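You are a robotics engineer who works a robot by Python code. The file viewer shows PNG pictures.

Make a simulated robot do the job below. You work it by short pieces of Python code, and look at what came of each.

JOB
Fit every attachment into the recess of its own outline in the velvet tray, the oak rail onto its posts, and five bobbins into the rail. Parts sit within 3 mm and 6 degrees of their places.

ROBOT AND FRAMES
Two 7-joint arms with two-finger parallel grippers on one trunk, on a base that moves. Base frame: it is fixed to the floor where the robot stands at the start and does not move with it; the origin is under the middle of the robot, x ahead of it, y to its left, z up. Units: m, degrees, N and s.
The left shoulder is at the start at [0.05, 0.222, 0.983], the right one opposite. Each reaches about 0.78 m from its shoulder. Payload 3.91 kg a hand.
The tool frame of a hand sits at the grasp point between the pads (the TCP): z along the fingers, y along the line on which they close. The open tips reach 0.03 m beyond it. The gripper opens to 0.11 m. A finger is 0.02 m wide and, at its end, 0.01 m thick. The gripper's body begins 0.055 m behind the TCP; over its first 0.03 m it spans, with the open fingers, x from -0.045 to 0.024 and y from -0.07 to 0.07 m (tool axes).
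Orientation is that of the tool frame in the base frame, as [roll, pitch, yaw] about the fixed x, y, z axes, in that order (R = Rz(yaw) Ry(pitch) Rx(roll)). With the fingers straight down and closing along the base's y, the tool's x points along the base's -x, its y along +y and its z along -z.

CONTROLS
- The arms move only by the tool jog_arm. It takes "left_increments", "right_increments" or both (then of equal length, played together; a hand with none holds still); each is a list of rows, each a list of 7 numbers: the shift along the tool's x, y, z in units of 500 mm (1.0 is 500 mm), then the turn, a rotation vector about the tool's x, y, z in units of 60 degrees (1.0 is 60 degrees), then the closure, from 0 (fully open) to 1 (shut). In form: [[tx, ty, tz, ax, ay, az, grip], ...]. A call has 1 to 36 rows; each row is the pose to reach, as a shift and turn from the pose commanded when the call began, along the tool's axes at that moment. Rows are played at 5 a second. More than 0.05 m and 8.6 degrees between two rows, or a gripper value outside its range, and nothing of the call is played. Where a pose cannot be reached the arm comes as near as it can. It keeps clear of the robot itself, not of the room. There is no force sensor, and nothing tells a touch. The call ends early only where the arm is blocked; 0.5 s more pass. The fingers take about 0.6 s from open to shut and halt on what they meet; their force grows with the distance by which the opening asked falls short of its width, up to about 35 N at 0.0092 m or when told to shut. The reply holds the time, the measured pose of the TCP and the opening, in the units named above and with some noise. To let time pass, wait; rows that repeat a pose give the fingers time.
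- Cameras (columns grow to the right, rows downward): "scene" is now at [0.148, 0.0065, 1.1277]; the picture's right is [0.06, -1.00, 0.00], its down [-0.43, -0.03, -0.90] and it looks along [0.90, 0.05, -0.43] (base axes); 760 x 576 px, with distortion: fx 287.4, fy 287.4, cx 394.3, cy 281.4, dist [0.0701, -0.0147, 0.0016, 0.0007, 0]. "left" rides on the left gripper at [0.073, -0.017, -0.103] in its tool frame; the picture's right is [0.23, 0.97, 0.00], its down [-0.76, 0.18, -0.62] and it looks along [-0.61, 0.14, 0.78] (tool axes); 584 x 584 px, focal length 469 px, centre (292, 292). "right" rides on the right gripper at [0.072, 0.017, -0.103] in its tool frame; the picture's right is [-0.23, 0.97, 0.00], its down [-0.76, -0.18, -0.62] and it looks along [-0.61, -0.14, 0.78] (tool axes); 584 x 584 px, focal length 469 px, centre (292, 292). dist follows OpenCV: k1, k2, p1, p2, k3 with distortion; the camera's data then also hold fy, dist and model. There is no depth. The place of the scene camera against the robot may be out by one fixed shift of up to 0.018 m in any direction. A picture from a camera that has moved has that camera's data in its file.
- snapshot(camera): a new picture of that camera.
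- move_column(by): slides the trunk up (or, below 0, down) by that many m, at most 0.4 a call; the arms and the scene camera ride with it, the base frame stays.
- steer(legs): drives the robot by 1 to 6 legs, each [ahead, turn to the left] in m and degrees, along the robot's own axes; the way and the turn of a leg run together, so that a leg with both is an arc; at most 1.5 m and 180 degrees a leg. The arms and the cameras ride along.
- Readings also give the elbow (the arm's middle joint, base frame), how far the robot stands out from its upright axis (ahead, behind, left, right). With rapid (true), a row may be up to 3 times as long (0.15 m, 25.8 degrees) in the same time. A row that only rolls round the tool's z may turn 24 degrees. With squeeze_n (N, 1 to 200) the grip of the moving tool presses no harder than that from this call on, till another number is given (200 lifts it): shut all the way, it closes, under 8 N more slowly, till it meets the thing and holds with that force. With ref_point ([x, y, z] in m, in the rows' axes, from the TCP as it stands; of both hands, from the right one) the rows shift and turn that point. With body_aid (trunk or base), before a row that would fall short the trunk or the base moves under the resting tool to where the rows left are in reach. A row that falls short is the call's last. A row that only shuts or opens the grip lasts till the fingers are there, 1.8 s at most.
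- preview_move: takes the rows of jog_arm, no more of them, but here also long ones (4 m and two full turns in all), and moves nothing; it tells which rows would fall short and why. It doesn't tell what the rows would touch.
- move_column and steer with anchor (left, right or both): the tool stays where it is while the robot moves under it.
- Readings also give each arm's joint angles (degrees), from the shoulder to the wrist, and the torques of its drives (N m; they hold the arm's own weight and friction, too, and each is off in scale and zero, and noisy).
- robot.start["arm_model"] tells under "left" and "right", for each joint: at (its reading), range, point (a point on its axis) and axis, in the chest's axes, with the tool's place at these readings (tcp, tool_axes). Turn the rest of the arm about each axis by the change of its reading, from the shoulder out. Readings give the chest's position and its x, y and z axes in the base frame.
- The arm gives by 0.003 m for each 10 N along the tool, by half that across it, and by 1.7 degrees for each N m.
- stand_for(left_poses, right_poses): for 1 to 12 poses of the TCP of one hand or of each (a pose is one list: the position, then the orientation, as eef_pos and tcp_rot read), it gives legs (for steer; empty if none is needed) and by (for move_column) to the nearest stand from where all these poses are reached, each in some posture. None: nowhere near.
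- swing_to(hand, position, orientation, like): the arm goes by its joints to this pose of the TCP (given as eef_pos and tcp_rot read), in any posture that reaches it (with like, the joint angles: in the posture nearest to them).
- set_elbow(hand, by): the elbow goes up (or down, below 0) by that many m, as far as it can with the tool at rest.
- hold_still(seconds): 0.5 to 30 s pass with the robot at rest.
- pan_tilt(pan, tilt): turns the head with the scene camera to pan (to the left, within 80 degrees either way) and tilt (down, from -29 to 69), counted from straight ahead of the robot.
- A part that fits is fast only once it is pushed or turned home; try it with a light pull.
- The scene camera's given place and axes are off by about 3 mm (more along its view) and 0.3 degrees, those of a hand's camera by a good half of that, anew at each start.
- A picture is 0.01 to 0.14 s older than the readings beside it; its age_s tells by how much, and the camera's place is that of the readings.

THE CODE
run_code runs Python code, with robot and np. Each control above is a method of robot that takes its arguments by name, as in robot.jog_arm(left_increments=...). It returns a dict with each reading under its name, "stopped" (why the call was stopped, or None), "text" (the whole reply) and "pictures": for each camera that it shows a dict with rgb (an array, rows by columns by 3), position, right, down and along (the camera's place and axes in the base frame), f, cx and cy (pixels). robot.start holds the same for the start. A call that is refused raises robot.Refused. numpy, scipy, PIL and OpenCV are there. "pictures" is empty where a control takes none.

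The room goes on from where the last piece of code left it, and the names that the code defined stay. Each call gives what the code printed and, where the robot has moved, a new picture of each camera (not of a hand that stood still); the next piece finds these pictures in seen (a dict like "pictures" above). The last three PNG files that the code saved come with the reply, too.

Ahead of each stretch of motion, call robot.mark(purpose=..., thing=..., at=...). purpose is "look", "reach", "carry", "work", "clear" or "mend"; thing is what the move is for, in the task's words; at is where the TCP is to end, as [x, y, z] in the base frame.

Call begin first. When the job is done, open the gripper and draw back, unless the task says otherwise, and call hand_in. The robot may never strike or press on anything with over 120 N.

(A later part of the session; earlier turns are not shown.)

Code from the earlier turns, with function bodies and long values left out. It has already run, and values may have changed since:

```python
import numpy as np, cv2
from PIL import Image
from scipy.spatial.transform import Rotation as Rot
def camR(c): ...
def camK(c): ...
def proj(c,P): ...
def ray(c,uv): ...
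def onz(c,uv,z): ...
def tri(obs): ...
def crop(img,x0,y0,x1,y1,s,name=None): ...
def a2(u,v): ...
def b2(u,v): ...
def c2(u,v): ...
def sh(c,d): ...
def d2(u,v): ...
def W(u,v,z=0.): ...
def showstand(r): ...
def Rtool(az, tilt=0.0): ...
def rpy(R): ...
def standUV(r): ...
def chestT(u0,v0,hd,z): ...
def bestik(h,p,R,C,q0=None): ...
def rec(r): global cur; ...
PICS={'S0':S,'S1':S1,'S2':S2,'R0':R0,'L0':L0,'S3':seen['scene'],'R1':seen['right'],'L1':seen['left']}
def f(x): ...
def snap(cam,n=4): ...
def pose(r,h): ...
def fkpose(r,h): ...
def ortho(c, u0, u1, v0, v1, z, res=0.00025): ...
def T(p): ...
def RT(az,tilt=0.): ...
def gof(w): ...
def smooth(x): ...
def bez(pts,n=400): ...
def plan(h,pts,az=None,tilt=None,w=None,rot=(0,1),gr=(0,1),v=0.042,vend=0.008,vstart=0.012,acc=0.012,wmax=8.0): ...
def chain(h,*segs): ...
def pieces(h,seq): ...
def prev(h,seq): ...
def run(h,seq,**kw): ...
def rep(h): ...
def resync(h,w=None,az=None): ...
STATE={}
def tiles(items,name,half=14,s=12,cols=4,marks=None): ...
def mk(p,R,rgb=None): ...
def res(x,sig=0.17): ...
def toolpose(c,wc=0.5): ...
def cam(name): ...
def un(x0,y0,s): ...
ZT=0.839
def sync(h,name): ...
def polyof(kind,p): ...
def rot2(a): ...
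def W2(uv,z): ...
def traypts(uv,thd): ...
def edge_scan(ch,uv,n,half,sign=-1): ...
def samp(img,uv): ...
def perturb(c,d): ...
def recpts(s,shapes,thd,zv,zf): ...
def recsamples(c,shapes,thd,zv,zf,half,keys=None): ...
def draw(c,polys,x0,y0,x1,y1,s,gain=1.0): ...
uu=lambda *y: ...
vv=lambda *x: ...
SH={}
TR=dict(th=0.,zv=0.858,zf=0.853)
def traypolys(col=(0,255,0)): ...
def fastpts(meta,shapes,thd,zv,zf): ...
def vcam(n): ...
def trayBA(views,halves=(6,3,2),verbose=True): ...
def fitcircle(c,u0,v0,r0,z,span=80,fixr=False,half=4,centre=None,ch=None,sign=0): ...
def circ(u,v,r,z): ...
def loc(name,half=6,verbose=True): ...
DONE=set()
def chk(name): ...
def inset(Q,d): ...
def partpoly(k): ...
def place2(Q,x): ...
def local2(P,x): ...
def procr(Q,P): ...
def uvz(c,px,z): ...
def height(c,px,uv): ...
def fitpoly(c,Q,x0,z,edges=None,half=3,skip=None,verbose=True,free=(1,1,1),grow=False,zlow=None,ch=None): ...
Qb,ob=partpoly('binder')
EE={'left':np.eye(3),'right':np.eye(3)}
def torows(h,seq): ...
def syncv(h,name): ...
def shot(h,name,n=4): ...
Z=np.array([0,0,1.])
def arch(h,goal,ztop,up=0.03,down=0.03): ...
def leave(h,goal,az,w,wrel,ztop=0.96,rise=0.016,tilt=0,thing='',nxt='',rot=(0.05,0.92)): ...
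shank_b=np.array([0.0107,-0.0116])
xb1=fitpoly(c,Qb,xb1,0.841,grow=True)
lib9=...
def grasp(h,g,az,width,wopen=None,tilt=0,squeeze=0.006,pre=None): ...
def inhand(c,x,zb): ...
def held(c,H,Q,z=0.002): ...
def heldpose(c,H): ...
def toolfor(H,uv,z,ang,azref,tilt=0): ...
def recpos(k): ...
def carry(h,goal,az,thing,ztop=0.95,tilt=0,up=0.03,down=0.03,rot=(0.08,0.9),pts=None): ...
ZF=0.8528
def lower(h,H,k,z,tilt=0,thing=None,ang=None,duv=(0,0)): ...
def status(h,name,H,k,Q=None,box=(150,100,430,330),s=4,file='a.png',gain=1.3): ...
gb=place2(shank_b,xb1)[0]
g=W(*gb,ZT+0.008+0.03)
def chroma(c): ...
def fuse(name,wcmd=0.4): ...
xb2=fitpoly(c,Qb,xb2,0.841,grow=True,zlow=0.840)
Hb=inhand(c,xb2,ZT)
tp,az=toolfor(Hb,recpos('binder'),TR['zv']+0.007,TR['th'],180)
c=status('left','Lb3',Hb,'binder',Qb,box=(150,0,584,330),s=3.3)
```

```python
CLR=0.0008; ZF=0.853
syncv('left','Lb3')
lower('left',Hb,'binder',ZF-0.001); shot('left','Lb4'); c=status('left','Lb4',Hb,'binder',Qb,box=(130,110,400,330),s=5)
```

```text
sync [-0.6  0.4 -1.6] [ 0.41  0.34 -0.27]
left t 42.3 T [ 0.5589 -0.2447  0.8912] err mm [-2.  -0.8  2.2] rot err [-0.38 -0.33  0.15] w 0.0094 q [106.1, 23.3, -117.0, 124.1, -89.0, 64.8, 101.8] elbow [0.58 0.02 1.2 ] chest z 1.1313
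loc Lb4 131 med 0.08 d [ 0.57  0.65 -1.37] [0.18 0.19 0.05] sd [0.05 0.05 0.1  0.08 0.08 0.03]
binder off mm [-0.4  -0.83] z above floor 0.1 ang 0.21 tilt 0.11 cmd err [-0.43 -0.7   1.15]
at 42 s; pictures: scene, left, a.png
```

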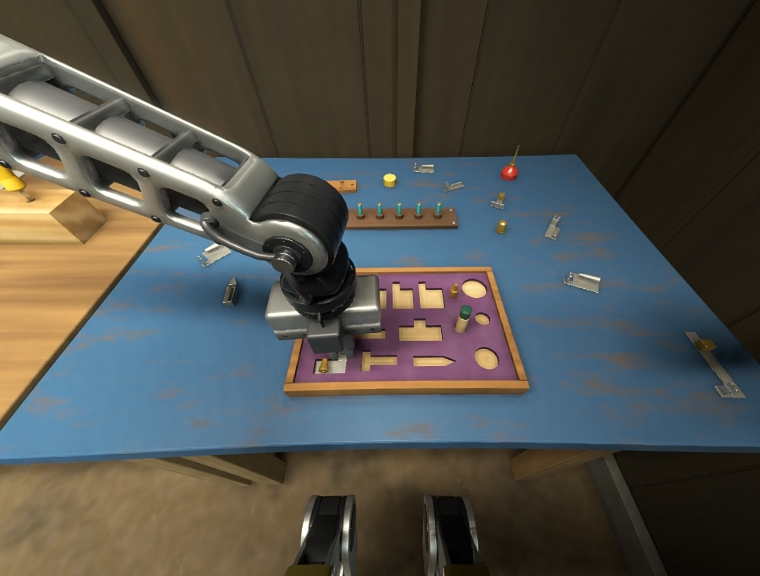

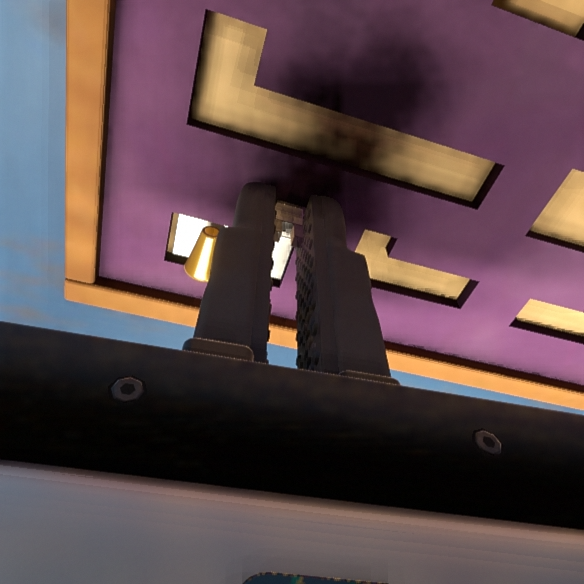

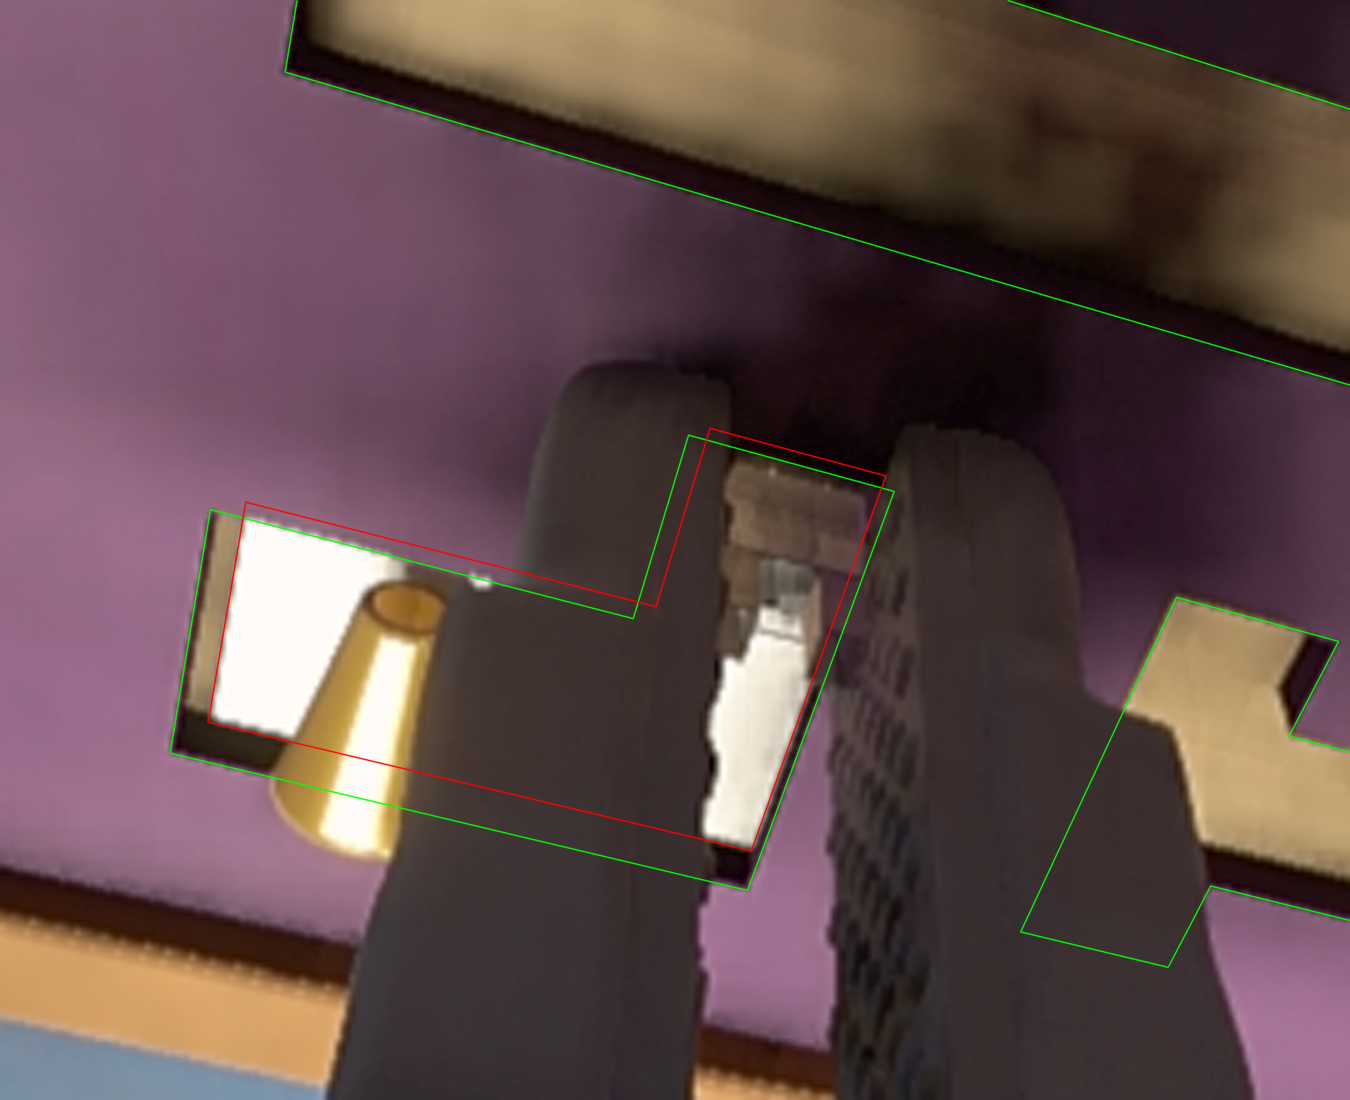

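```python
for k in ('Ln1','Ln2','Ln3','Lb1','Lb3','Lb4'): print(k,((PICS[k]['posall']-PICS[k]['posall'][0])*1000).round(1).tolist())
print(seen['left']['position'],PICS['Lb4']['position'])
a_,b_=PICS['Lb3'],PICS['Lb4']
def cmdq(c):
    r=c['read']; C=np.array(r['chest position']),np.array(r['chest axes']).T
    return np.array(r['left_joint angles'])
print(cmdq(b_)-cmdq(a_))
crop(PICS['L2']['rgb'],395,55,485,225,6,'a.png')
Image.fromarray(np.hstack([crop(PICS['L2']['rgb'],395,55,485,225,6),crop(PICS['L1']['rgb'],160,215,250,385,6),crop(PICS['Lb2']['rgb'],60,190,150,360,6)])).save('a.png')
```

```text
Ln1 [[0.0, 0.0, 0.0], [0.0, 0.0, 0.0], [0.0, 0.0, 0.0], [0.0, 0.0, 0.0]]
Ln2 [[0.0, 0.0, 0.0], [0.0, 0.0, 0.0], [0.0, 0.0, 0.0], [0.0, 0.0, 0.0]]
Ln3 [[0.0, 0.0, 0.0], [0.0, 0.0, 0.0], [0.0, 0.0, 0.0], [0.0, 0.0, 0.0]]
Lb1 [[0.0, 0.0, 0.0], [0.0, 0.0, 0.0], [0.0, 0.0, 0.0], [0.0, 0.0, 0.0]]
Lb3 [[0.0, 0.0, 0.0], [0.0, 0.0, 0.0], [0.0, 0.0, 0.0], [0.0, 0.0, 0.0]]
Lb4 [[0.0, 0.0, 0.0], [0.0, 0.0, 0.0], [0.0, 0.0, 0.0], [0.0, 0.0, 0.0]]
[ 0.6563 -0.1329  0.995 ] [ 0.6563 -0.1329  0.995 ]
[-1.5 -0.3 -1.1 -0.1 -2.7 -1.3  1.4]
at 42 s; pictures: a.png
```

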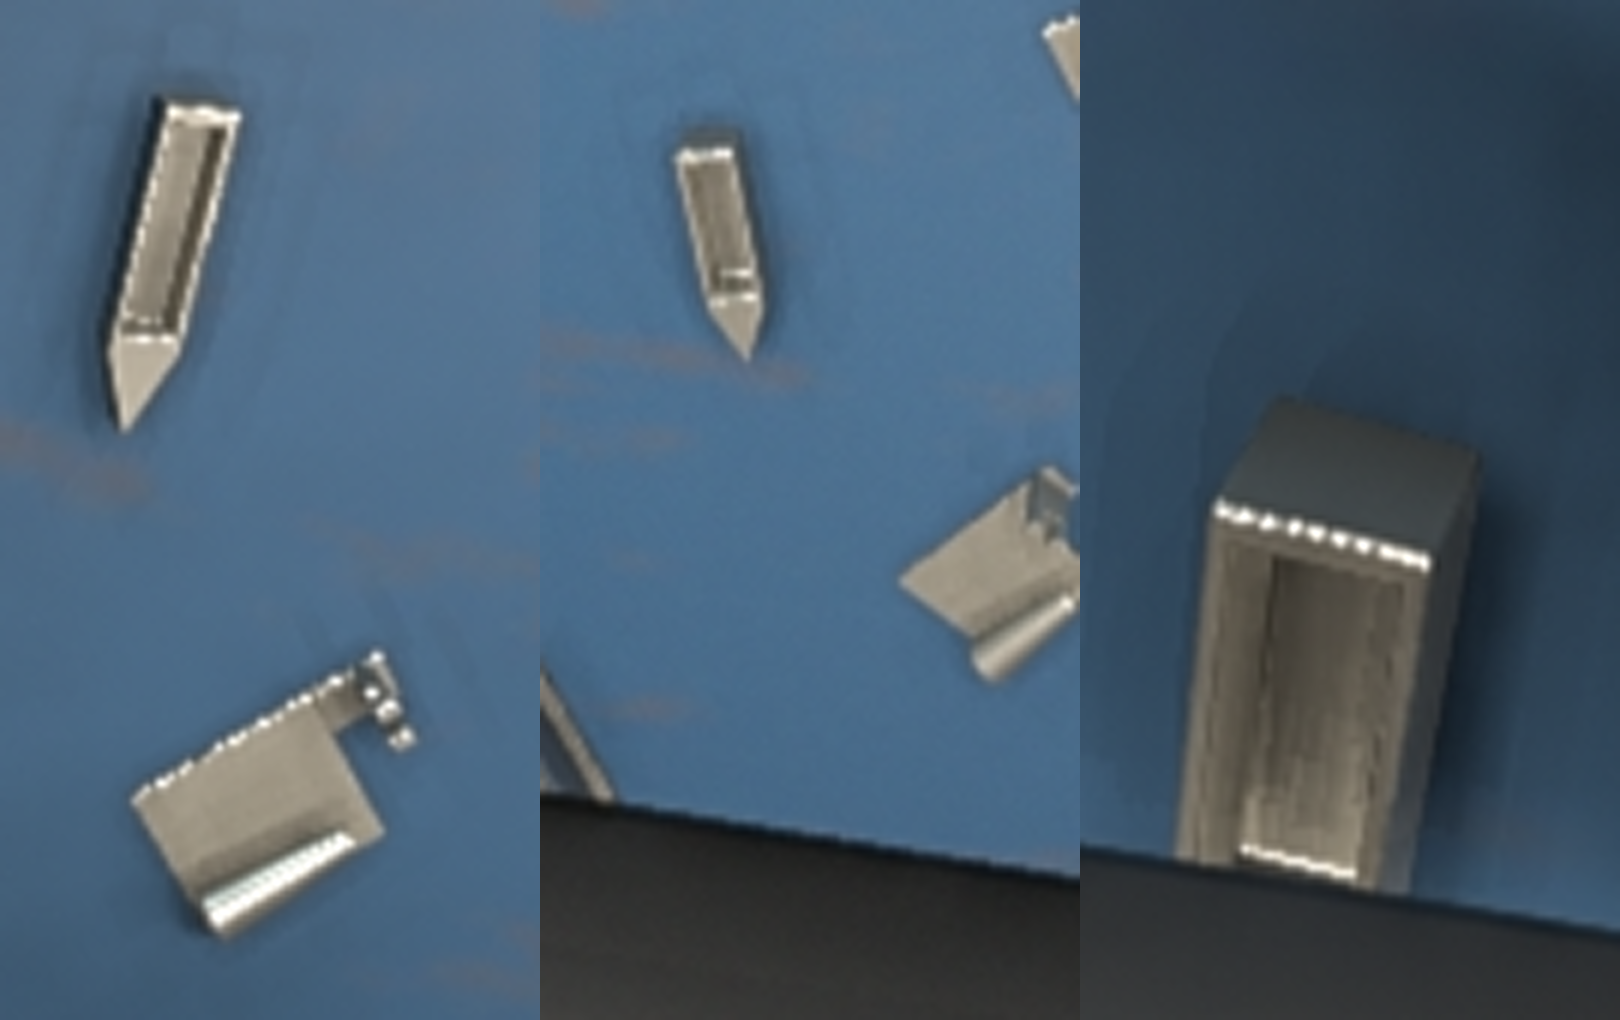

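```python
lib10=r'''
def yawof(R): y=R[:,1]; return np.degrees(np.arctan2(-y[0],y[1]))-8
def syncs(h,name,pt=(0,0,0.035),gt=0.0,gy=0.8):
    """take over the measured place of a tool point; only part of the measured turn"""
    p,R=vcam(name)['tp']; s=STATE[h]; e=Rot.from_matrix(R@s['R'].T).as_rotvec(); pt=np.array(pt)
    print('sync',(1000*T(p+R@pt-s['p']-s['R']@pt)).round(2),T(np.degrees(e)).round(2))
    Rn=Rot.from_rotvec(e*[gt,gt,gy]).as_matrix()@s['R']
    EE[h]=Rn.T@s['R']@EE[h]; EE[h]=Rot.from_rotvec(0.8*Rot.from_matrix(EE[h]).as_rotvec()).as_matrix()
    s['p']=p+R@pt-Rn@pt; s['R']=Rn
def approach(h,goal,pts,tail=0.008,**kw):
    """flowing path that ends in a short, slow, straight way down"""
    pts=[np.array(p,float) for p in pts]; pts[-1]=goal+Z*tail; pts[-2]=pts[-2]+Z*tail*0.5
    return [dict(pts=pts,vend=0.008,**kw),[dict(p=goal+Z*tail*0.4),dict(p=goal+Z*tail*0.1),dict(p=goal)]]
def carry(h,goal,az,thing,ztop=0.95,tilt=0,up=0.03,down=0.03,rot=(0.06,0.9),pts=None):
    seq=chain(h,*approach(h,goal,arch(h,goal,ztop,up,down) if pts is None else pts,az=az,tilt=tilt,rot=rot,vstart=0.006))
    t=prev(h,seq)
    if 'every row' not in t: print('PREVIEW',t); return False
    robot.mark(purpose="carry",thing=thing,at=goal.tolist()); run(h,seq); return True
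def leave(h,goal,az,w,wrel,ztop=0.96,rise=0.016,tilt=0,thing='',nxt='',rot=(0.03,0.92),via=None,gr=(0.2,0.8)):
    """open to wrel, rise straight, flow on to the goal"""
    p=STATE[h]['p'].copy()
    n=max(2,int(np.ceil(rise/0.011))); first=[dict(p=p+Z*rise*((i+1)/n)**1.4,w=wrel) for i in range(n)]
    keep=dict(STATE[h]); STATE[h]['p']=p+Z*rise; pts=arch(h,goal,ztop,up=0.02) if via is None else via+[goal+Z*0.03,goal]; STATE[h].update(keep)
    seq=chain(h,first,*approach(h,goal,pts,az=az,tilt=tilt,w=w,rot=rot,gr=gr))
    t=prev(h,seq)
    if 'every row' not in t: print('PREVIEW',t); return False
    robot.mark(purpose="clear",thing=thing,at=(p+Z*rise).tolist())
    run(h,chain(h,[dict(w=wrel)]))
    robot.mark(purpose="reach",thing=nxt,at=goal.tolist())
    run(h,seq); return True
'''
open('lib10.py','w').write(lib10); exec(lib10)
c=cam('Lb2'); t3=un(60,190,6)
bs=uvz(c,[t3(203,397),t3(398,455)],ZT); print(bs,np.linalg.norm(bs[0]-bs[1]),height(c,t3(133,505),bs[0]),height(c,t3(350,562),bs[1]))
Qs,_=partpoly('shuttle'); print(Qs*1000)
t1=un(395,55,6); c2_=vcam('L2')
Ps=uvz(c2_,[t1(241,108),t1(181,348),t1(124,436),t1(115,340),t1(167,100)],ZT+0.012)
for order in ([0,1,2,3,4],[4,3,2,1,0]): print(procr(Qs[order],Ps))
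```

```text
[[ 0.65502012 -0.05870352]
 [ 0.65387815 -0.04719905]] 0.011561006083643036 (np.float64(0.8501963296014846), np.float64(0.34908722926747093)) (np.float64(0.8496341773389993), np.float64(0.1013633497014288))
[[  6.32766375  27.25323259]
 [  6.32766375 -12.85046822]
 [  0.         -28.00830457]
 [ -6.32766375 -12.85046822]
 [ -6.32766375  27.25323259]]
(array([ 6.80077593e-01, -4.94862710e-02,  9.82095832e+01]), array([0.6252133 , 0.45321999, 0.36372832, 1.05314768, 0.30796878]))
(array([ 6.80077498e-01, -4.94856229e-02,  9.84449440e+01]), array([12.62237092, 12.35366304,  0.42935674, 12.12980475, 12.57744537]))
at 42 s; pictures: none, as the robot has not moved
```

```python
xs=np.array([0.6801,-0.0495,98.2]); grip_s=np.array([0,0.005])
gs=place2(grip_s,xs)[0]
leave('left',W(*gs,0.895),az=xs[2]+90,w=0.034,wrel=0.018,ztop=0.935,thing='binder',nxt='shuttle'); DONE.add('binder')
shot('left','Ls1'); c=cam('Ls1')
Image.fromarray(draw(c,[(W2(place2(Qs,xs),ZT+0.012),(255,0,0)),(W2(place2(Qs,xs),ZT),(255,255,0))],200,60,380,290,5)).save('a.png')
```

```text
left t 42.9 T [ 0.5589 -0.2447  0.891 ] err mm [-2.  -0.8  2. ] rot err [-0.28 -0.32  0.15] w 0.0186 q [106.1, 23.2, -117.0, 124.1, -89.0, 64.8, 101.8] elbow [0.58 0.02 1.2 ] chest z 1.1313
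left t 45.9 T [ 0.6746 -0.0499  0.8947] err mm [-0.5  0.3 -0.3] rot err [-0.35 -0.35 -0.1 ] w 0.0339 q [107.9, 54.3, -121.9, 108.2, -85.2, 70.1, 59.1] elbow [0.49 0.15 1.18] chest z 1.1309
at 46 s; pictures: scene, left, a.png
```

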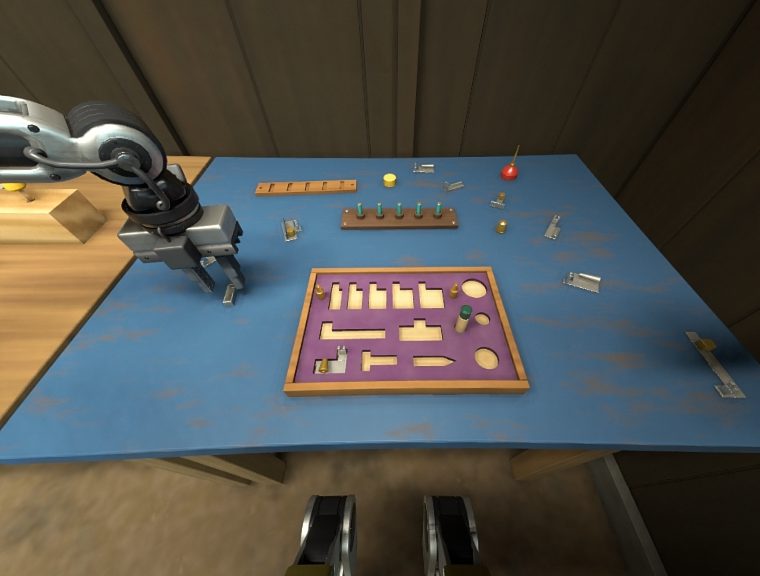

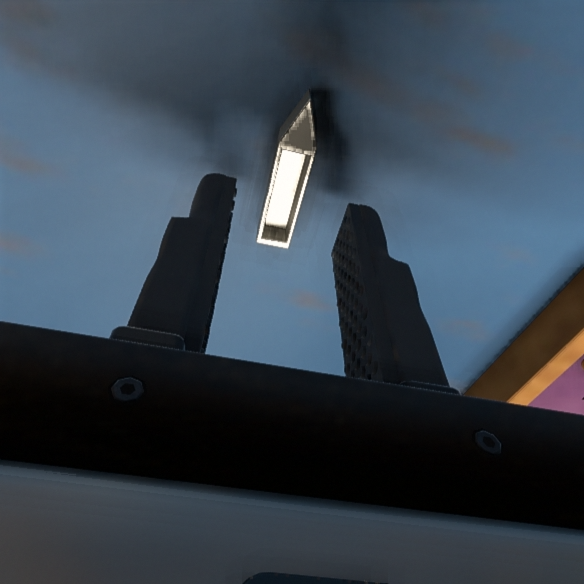

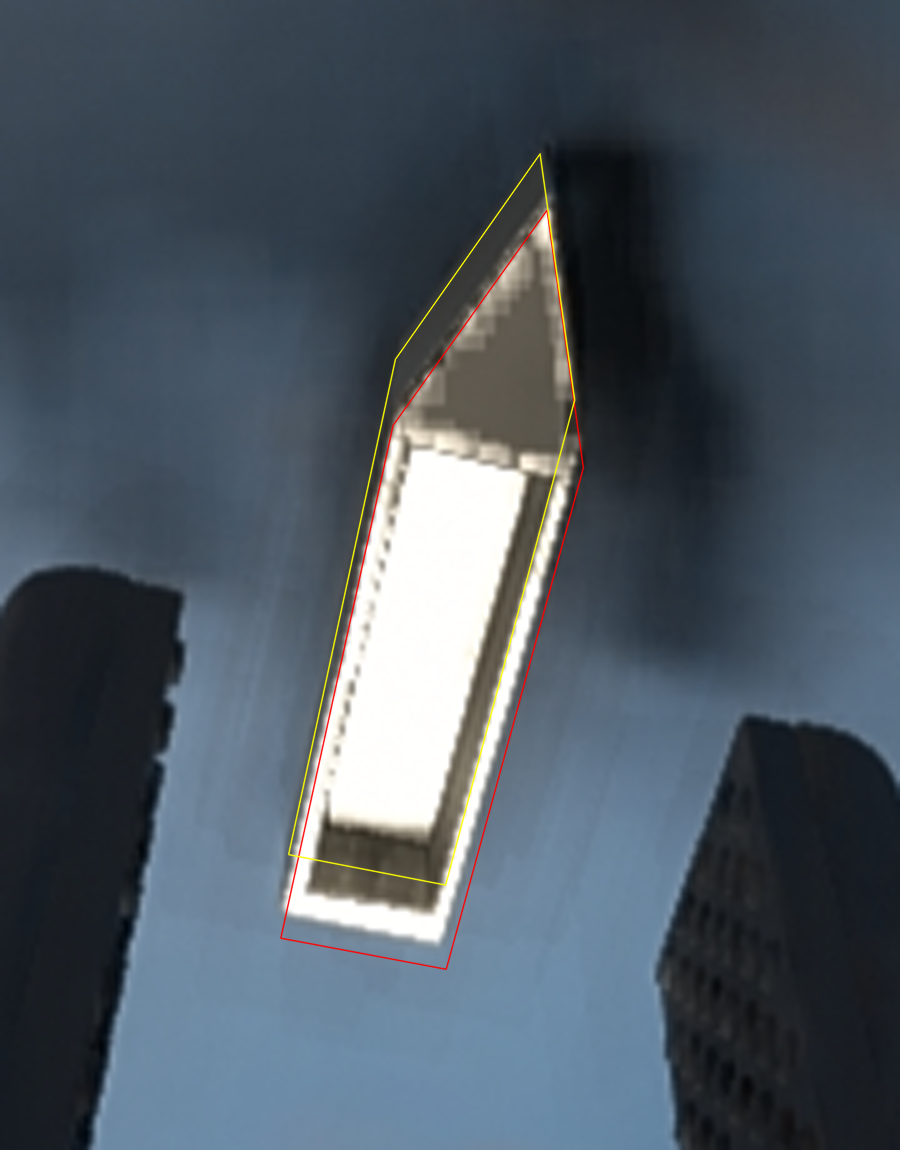

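```python
t4=un(200,60,5)
for o in ([(c,t4(284,910)),(cam('Lb2'),t3(350,562))],[(c,t4(441,945)),(cam('Lb2'),t3(133,505))],[(c,t4(548,198)),(vcam('L2'),t1(124,436))]):
    P,e=tri(o); print(T(P).round(4),np.round(e,2))
for z in (0.849,0.850,0.851):
    P=uvz(c,[t4(284,910),t4(394,421),t4(548,198),t4(578,459),t4(441,945)],z); print(z,(local2(P,xs)*1000).round(1).tolist())
print((local2(uvz(c,[t4(548,148),t4(392,360)],ZT),xs)*1000).round(1))
```

```text
[ 0.6538 -0.047   0.8497] [0.38 0.43]
[ 0.6552 -0.059   0.8499] [0.36 0.44]
[ 0.7083 -0.0454  0.8504] [0.03 0.01]
0.849 [[6.4, 26.1], [6.2, -12.4], [-0.1, -28.1], [-6.2, -12.6], [-5.8, 26.5]]
0.85 [[6.4, 25.4], [6.2, -12.7], [-0.0, -28.4], [-6.0, -12.9], [-5.7, 25.9]]
0.851 [[6.5, 24.8], [6.3, -13.1], [0.1, -28.7], [-5.9, -13.3], [-5.5, 25.2]]
[[ -0.5 -28.5]
 [  6.5 -12.7]]
at 46 s; pictures: none, as the robot has not moved
```

```python
Qs=np.array([(6.05,26.95),(6.05,-11.55),(0,-27.1),(-6.05,-11.55),(-6.05,26.95)])/1000
c=fuse('Ls1',0.35)
xs1,e=procr(Qs,uvz(c,[t4(284,910),t4(394,421),t4(548,198),t4(578,459),t4(441,945)],0.850)); print(xs1,e)
syncs('left','Ls1',gt=0.7)
gs=place2(grip_s,xs1)[0]; g=W(*gs,ZT+0.006+0.03)
robot.mark(purpose="reach",thing="shuttle",at=g.tolist())
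grasp('left',g,xs1[2]+90,0.012); shot('left','Ls2'); c=fuse('Ls2')
Image.fromarray(draw(c,[(W2(place2(Qs,xs1),0.850),(255,0,0))],230,90,360,310,6,1.3)).save('a.png')
```

```text
[ 6.81308851e-01 -4.90925992e-02  9.77562756e+01] [0.16441677 0.1669817  0.02687501 0.1616511  0.18968245]
sync [ 0.29 -0.31 -0.05] [-0.37 -0.36 -0.04]
left t 47.6 T [ 0.6762 -0.0501  0.8761] err mm [-0.1 -0.3  1.1] rot err [0.18 0.13 0.04] w 0.0115 q [106.7, 52.6, -124.3, 106.8, -85.9, 67.5, 58.9] elbow [0.49 0.15 1.18] chest z 1.1312
at 48 s; pictures: scene, left, a.png
```

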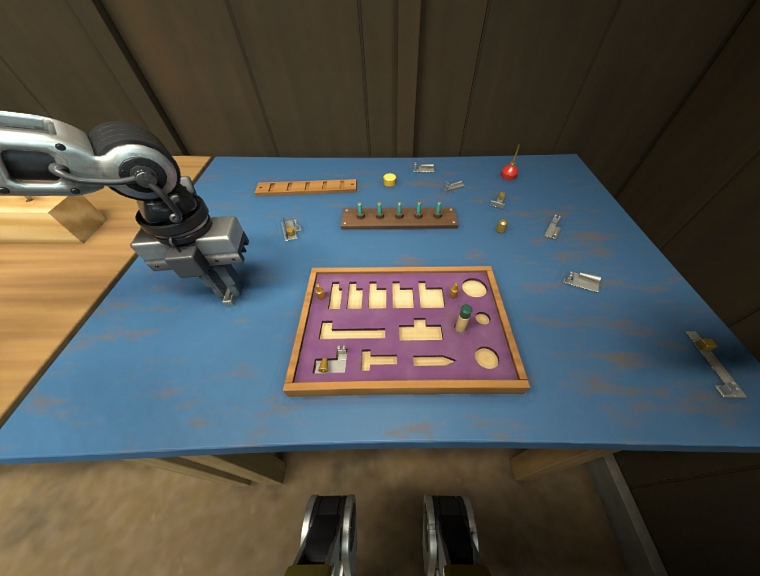

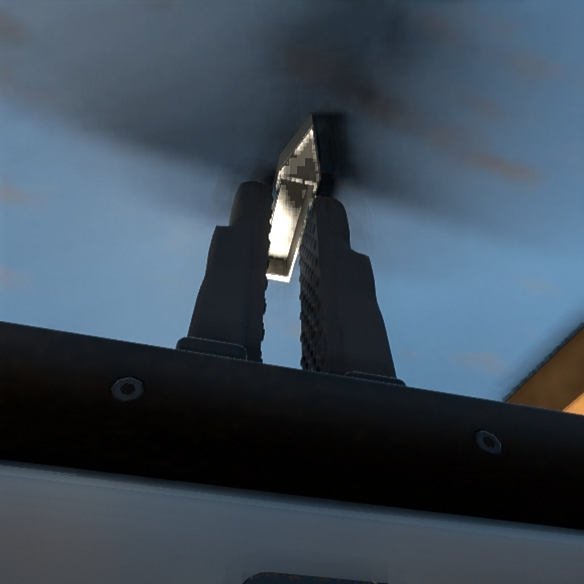

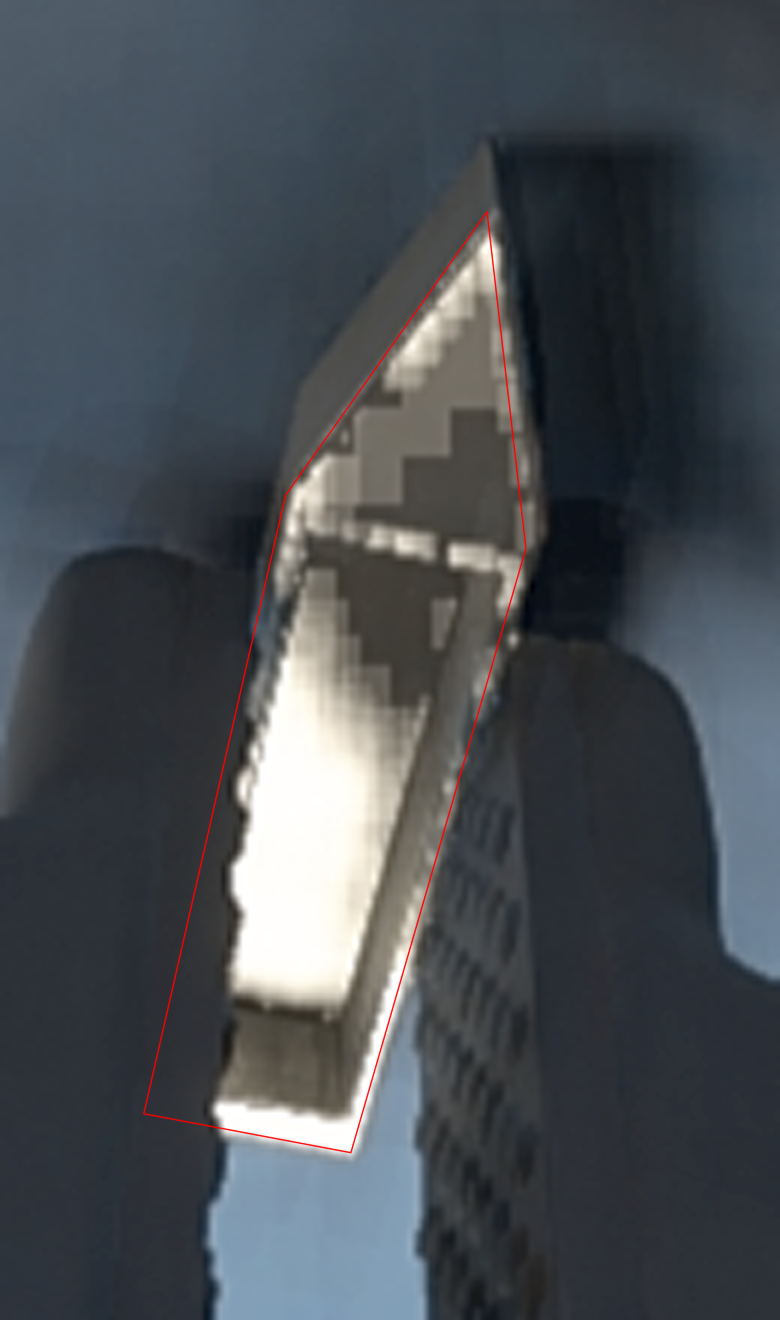

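```python
t5=un(230,90,6)
P=np.vstack([uvz(c,[t5(354,1156),t5(531,548)],0.850),uvz(c,[t5(490,136),t5(301,385)],ZT)])
xs2,e=procr(Qs[[4,3,2,1]],P); print(xs2,e)
Hs=inhand(c,xs2,ZT); print(Hs[0]*1000)
tp,az=toolfor(Hs,recpos('shuttle'),TR['zv']+0.006,TR['th'],90); print(T(tp),az)
if carry('left',tp,az,'shuttle',ztop=0.94,up=0.04,down=0.02):
    shot('left','Ls3'); c=status('left','Ls3',Hs,'shuttle',np.c_[Qs,[0.011]*5],box=(150,60,430,330),s=4.5)
```

```text
[ 6.81586420e-01 -4.93432670e-02  9.72632118e+01] [0.46350664 0.17614379 0.28543835 0.83373915]
[ 5.27928286 -0.13869903 36.40572506]
[ 0.54651546 -0.36355572  0.90169686] 90.62350427713375
left t 51.9 T [ 0.5458 -0.3636  0.9015] err mm [-0.7 -0.  -0.2] rot err [-0.    0.2   0.28] w 0.0115 q [101.7, 1.4, -107.3, 107.9, -83.5, 70.4, 15.3] elbow [ 0.59 -0.1   1.19] chest z 1.1333
loc Ls3 113 med 0.09 d [-0.28  0.51  0.7 ] [ 0.03 -0.15  0.1 ] sd [0.08 0.08 0.18 0.07 0.1  0.03]
shuttle off mm [-0.69 -0.57] z above floor 12.98 ang 0.39 tilt 0.18 cmd err [-0.76 -0.56  0.69]
at 52 s; pictures: scene, left, a.png
```

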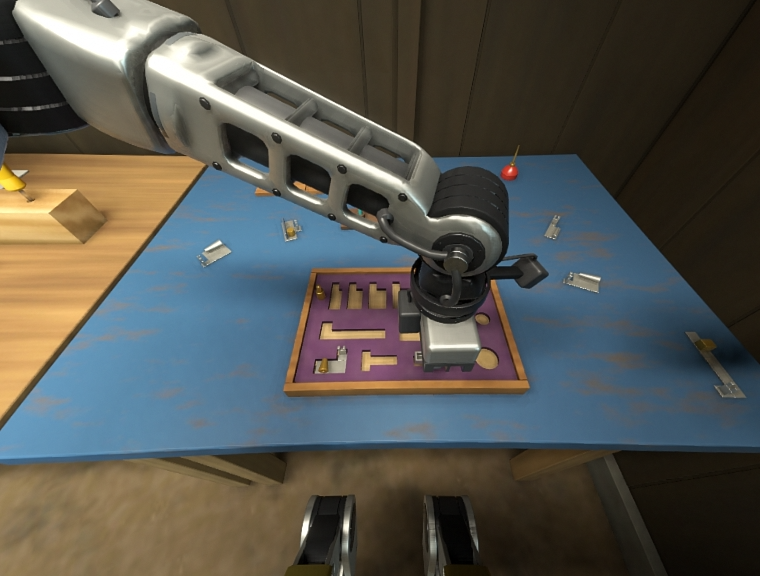

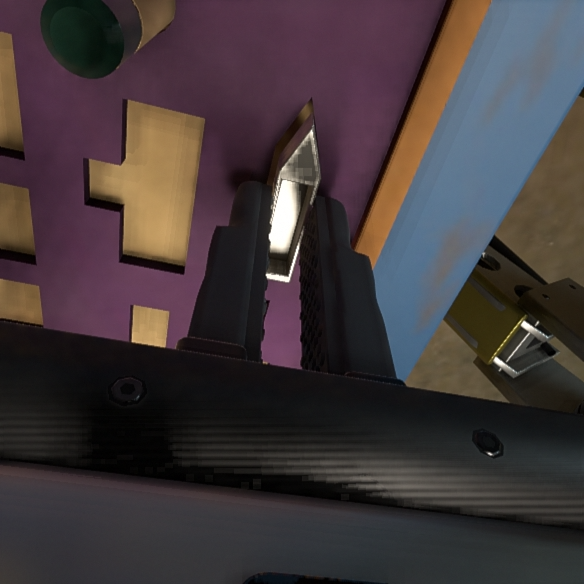

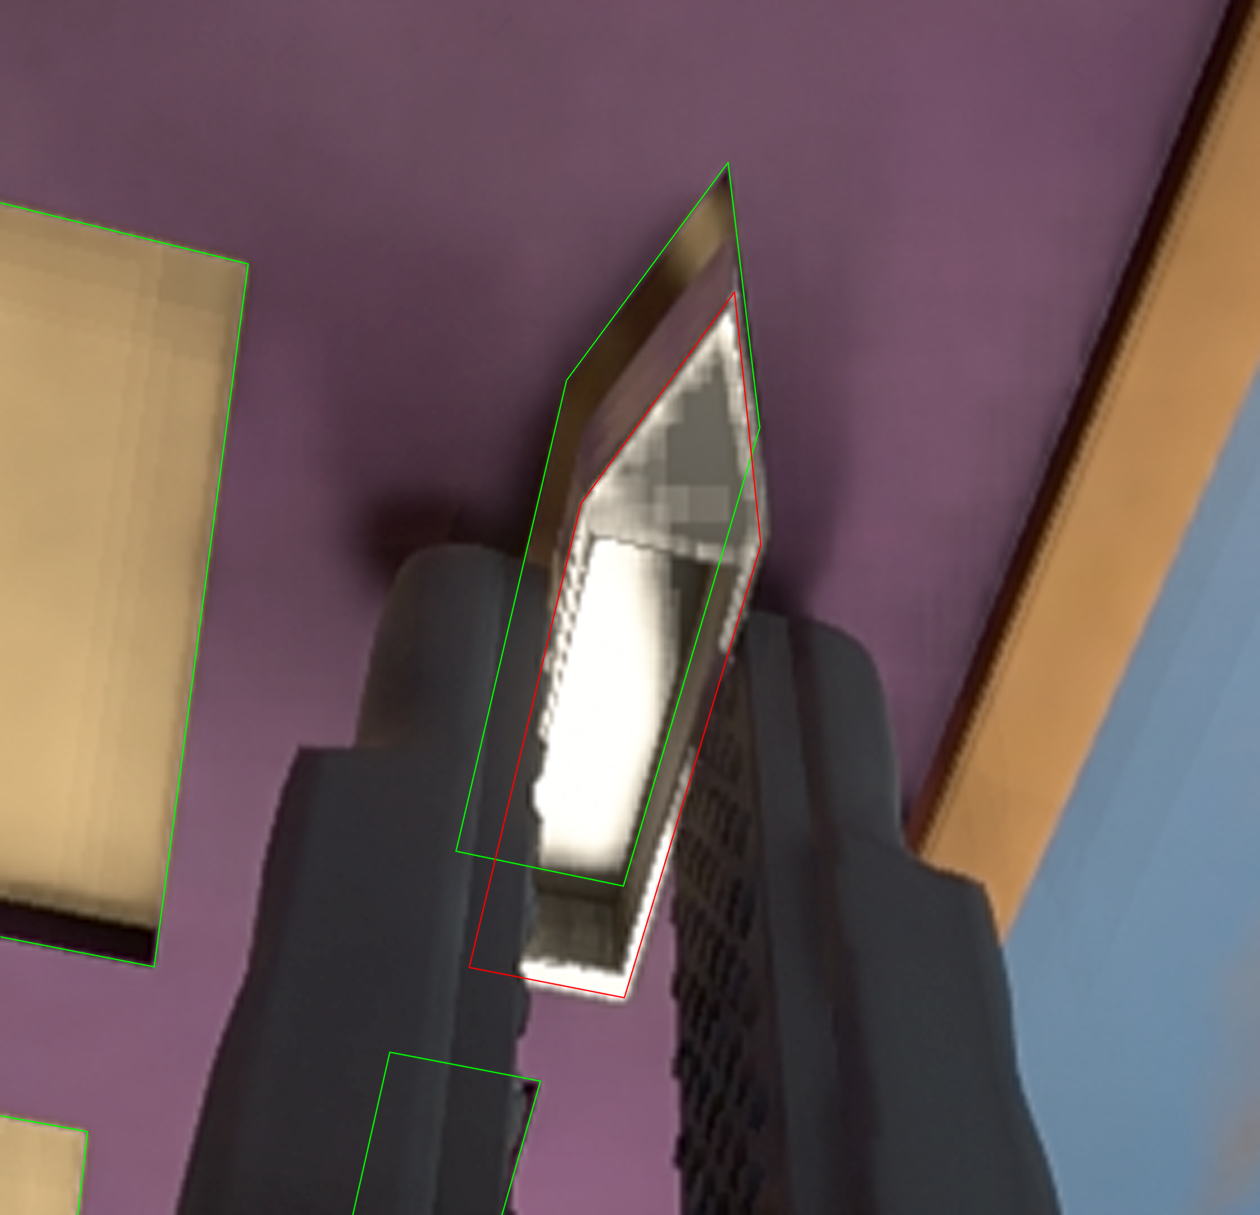

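```python
syncs('left','Ls3',pt=Hs[0])
lower('left',Hs,'shuttle',ZF-0.0008); shot('left','Ls4'); c=status('left','Ls4',Hs,'shuttle',np.c_[Qs,[0.011]*5],box=(200,80,400,310),s=4)
Image.fromarray(np.hstack([crop(PICS['L2']['rgb'],295,180,355,250,10),crop(PICS['S4']['rgb'],272,210,312,250,17.5)])).save('b.png')
```

```text
sync [-0.69 -0.57  0.69] [-0.03 -0.05  0.39]
left t 53.1 T [ 0.5454 -0.3631  0.891 ] err mm [-1.1  0.4  2.4] rot err [-0.    0.1  -0.12] w 0.0114 q [100.4, 1.1, -108.7, 107.5, -85.1, 69.4, 15.0] elbow [ 0.59 -0.1   1.18] chest z 1.1334
loc Ls4 90 med 0.09 d [ 1.08  0.49 -0.83] [ 0.08 -0.06  0.08] sd [0.07 0.08 0.19 0.08 0.1  0.04]
shuttle off mm [0.03 0.32] z above floor 0.7 ang -0.09 tilt 0.22 cmd err [0.06 0.28 1.51]
at 53 s; pictures: scene, left, a.png, b.png
```

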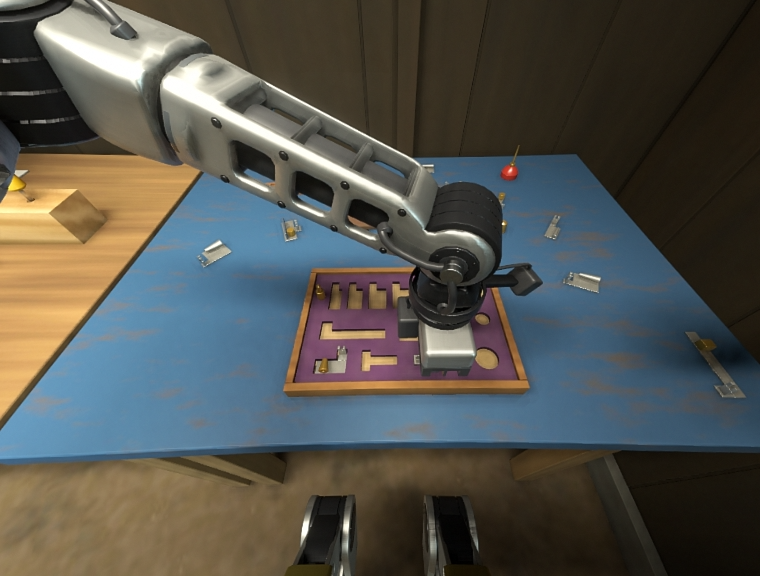

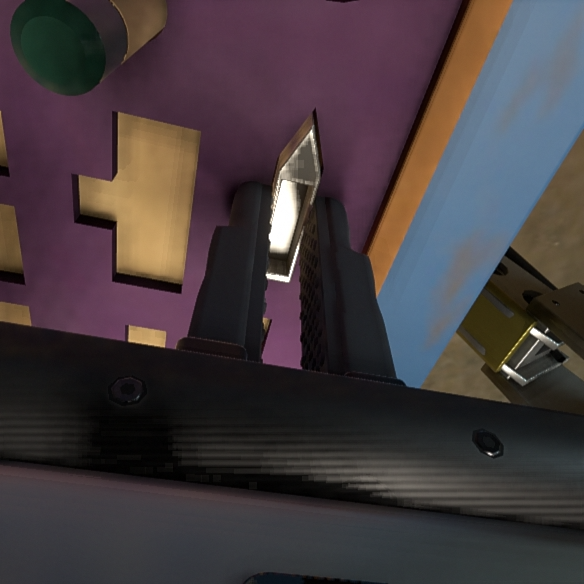

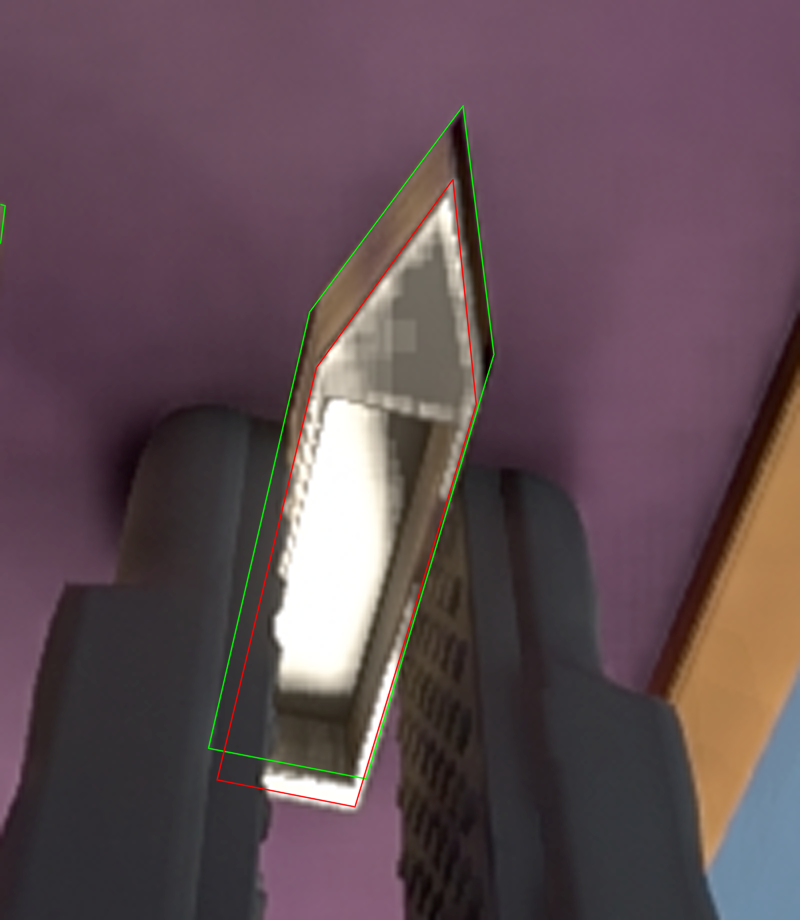

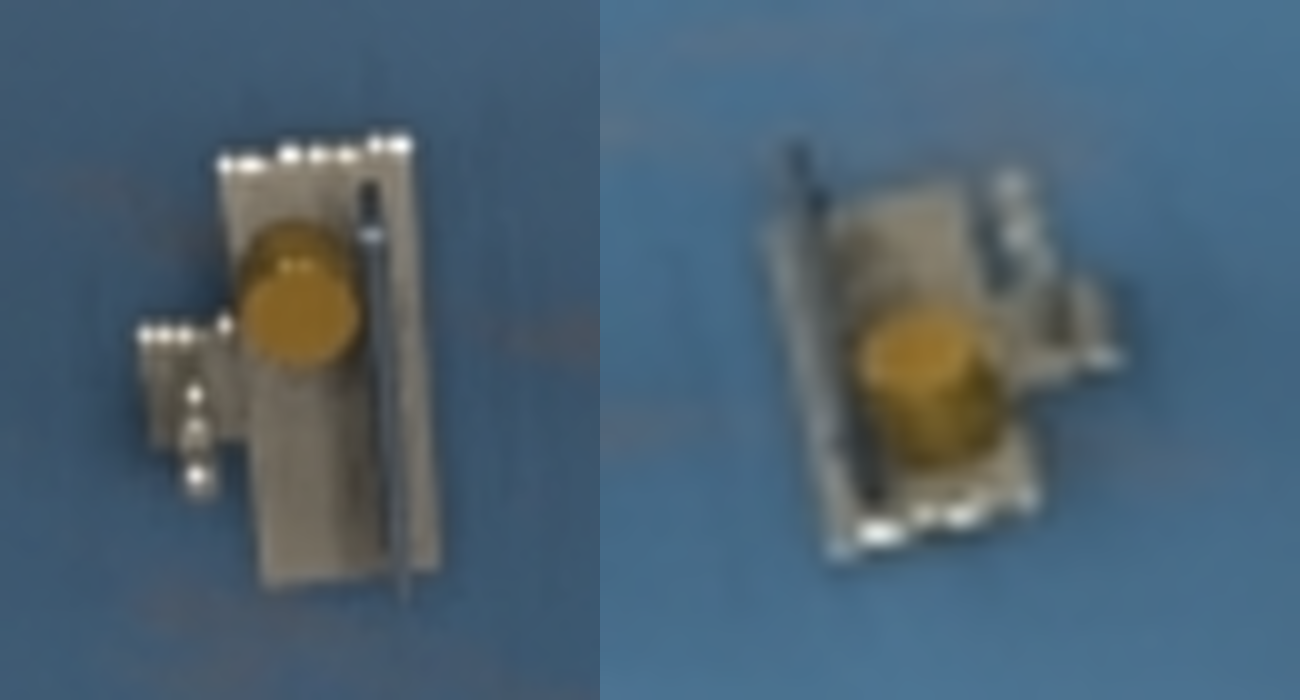

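```python
Qr,_=partpoly('ruffler'); print(Qr*1000)
t6=un(295,180,10)
Pr=uvz(vcam('L2'),[t6(262,588),t6(442,572),t6(412,135),t6(217,158),t6(138,326),t6(150,446)],0.841)
xr,e=procr(Qr[[0,7,6,5,3,2]],Pr); print(xr,e)
```

```text
[[  2.39013584  30.03714648]
 [  2.39013584   8.08850073]
 [ 14.38527489   8.08850073]
 [ 14.38527489  -8.04516274]
 [  2.39013584  -8.04516274]
 [  2.39013584 -30.08048448]
 [-20.76554656 -30.08048448]
 [-20.76554656  30.03714648]]
[  0.84103045  -0.11461225 -70.70029536] [0.60275018 0.88066048 0.4938121  0.36508692 0.8156394  0.0753191 ]
at 53 s; pictures: none, as the robot has not moved
```

```python
gr_=place2([-0.003,0],xr)[0]
leave('left',W(*gr_,0.905),az=xr[2]+90,w=0.055,wrel=0.02,ztop=0.955,thing='shuttle',nxt='ruffler',via=[W(0.548,-0.362,0.935),W(0.57,-0.33,0.96),W(0.80,-0.14,0.96)],gr=(0.3,0.85)); DONE.add('shuttle')
shot('left','Lr1'); c=fuse('Lr1',0.3); xr1=fitpoly(c,Qr,xr,0.841,half=6,grow=True,zlow=0.840)
Image.fromarray(draw(c,[(W2(place2(Qr,xr1),0.841),(255,0,0))],200,60,380,270,5.5,1.3)).save('a.png')
```

```text
left t 53.7 T [ 0.5453 -0.3632  0.8909] err mm [-1.3  0.3  2.3] rot err [-0.    0.   -0.12] w 0.0196 q [100.4, 1.1, -108.7, 107.5, -85.1, 69.4, 15.1] elbow [ 0.59 -0.1   1.18] chest z 1.1333
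left t 57.7 T [ 0.8395 -0.1124  0.9037] err mm [-0.5 -0.7 -1.3] rot err [ 0.44  0.26 -0.1 ] w 0.0547 q [91.2, 22.7, -102.1, 53.1, -82.2, 81.7, -130.4] elbow [0.58 0.01 1.13] chest z 1.1334
fit [ 8.4023e+02 -1.1400e+02 -7.0340e+01 -2.7000e-01] {0: (19, -0.0), 1: (5, 0.09), 2: (14, -0.11), 3: (9, -0.03), 4: (18, 0.18), 5: (21, -0.05), 6: (58, 0.03), 7: (17, -0.11)}
at 58 s; pictures: scene, left, a.png
```

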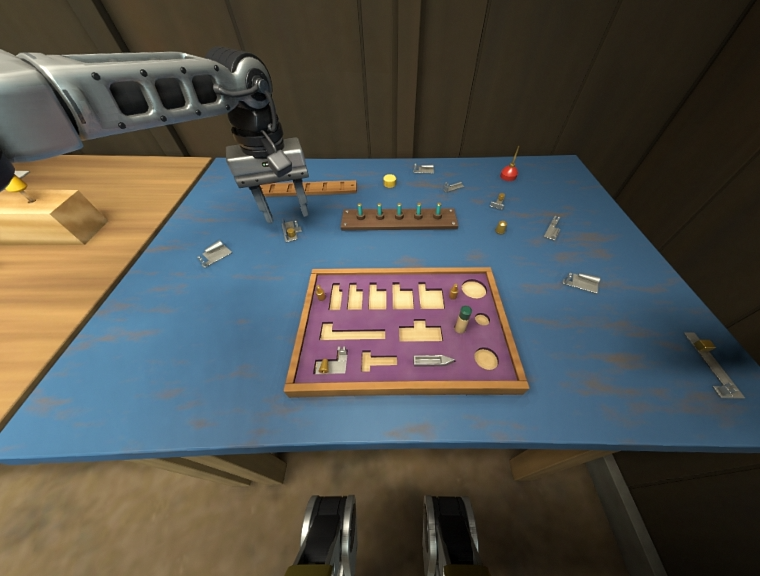

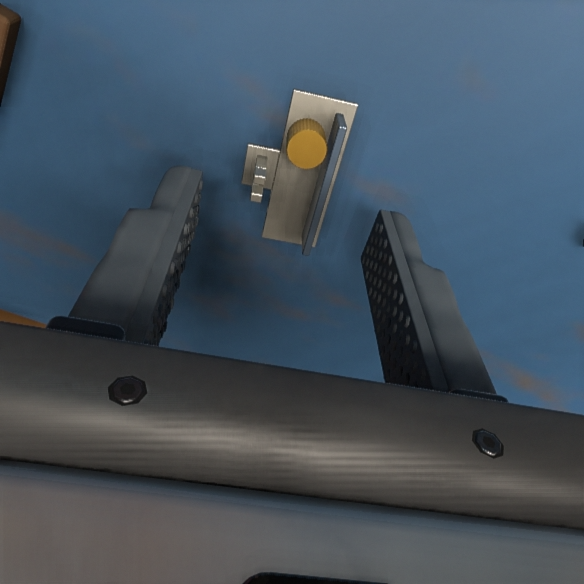

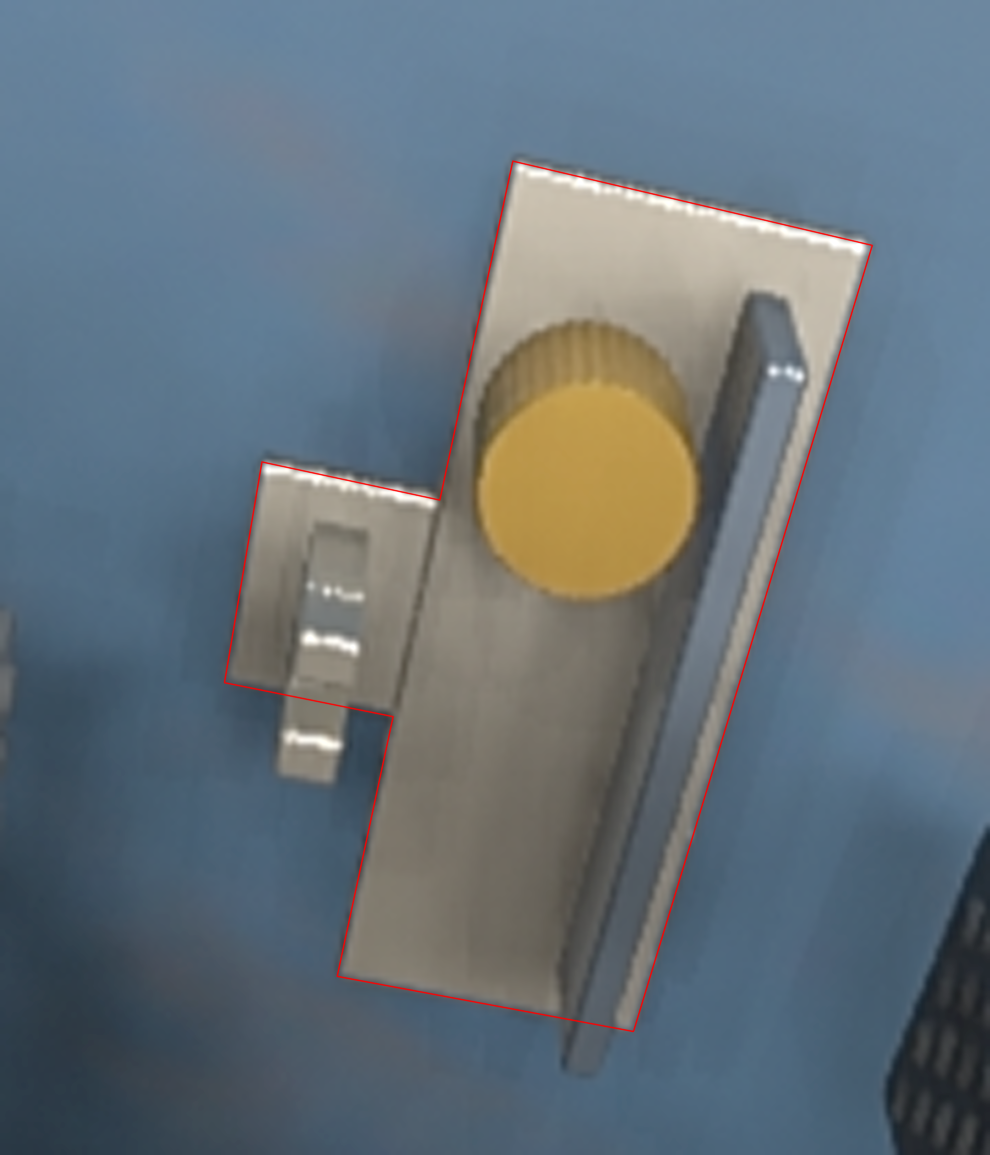

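```python
t7=un(200,60,5.5)
bb=uvz(c,[t7(750,291),t7(786,297)],0.841); print(local2(bb,xr1)*1000,height(c,t7(768,367),bb[0]),height(c,t7(805,374),bb[1]))
sb=uvz(c,[t7(314,520),t7(369,529)],0.841); print(local2(sb,xr1)*1000,height(c,t7(300,636),sb[0]),height(c,t7(360,645),sb[1]))
print(local2(uvz(c,[t7(561,1070),t7(596,1077),t7(768,367),t7(805,374)],0.855),xr1)*1000)
print(local2(uvz(c,[t7(277,773),t7(333,783),t7(300,636),t7(360,645)],0.858),xr1)*1000)
```

```text
[[-14.0786036  -25.68348201]
 [-16.41834039 -25.82053261]] (np.float64(0.8548061625633303), np.float64(0.06909222943520034)) (np.float64(0.8548270937655303), np.float64(0.16436827304149035))
[[10.29998227 -4.84451299]
 [ 6.58447819 -5.02558009]] (np.float64(0.8590896622886359), np.float64(0.04329428661296453)) (np.float64(0.8590238412348307), np.float64(0.045418805613866214))
[[-13.65339192  25.61932233]
 [-16.23622115  25.6684502 ]
 [-13.98333576 -25.7098085 ]
 [-16.24499821 -25.78731449]]
[[10.06295223  5.25081392]
 [ 6.4228654   5.17831461]
 [10.22895663 -4.34123664]
 [ 6.48764592 -4.55687142]]
at 58 s; pictures: none, as the robot has not moved
```

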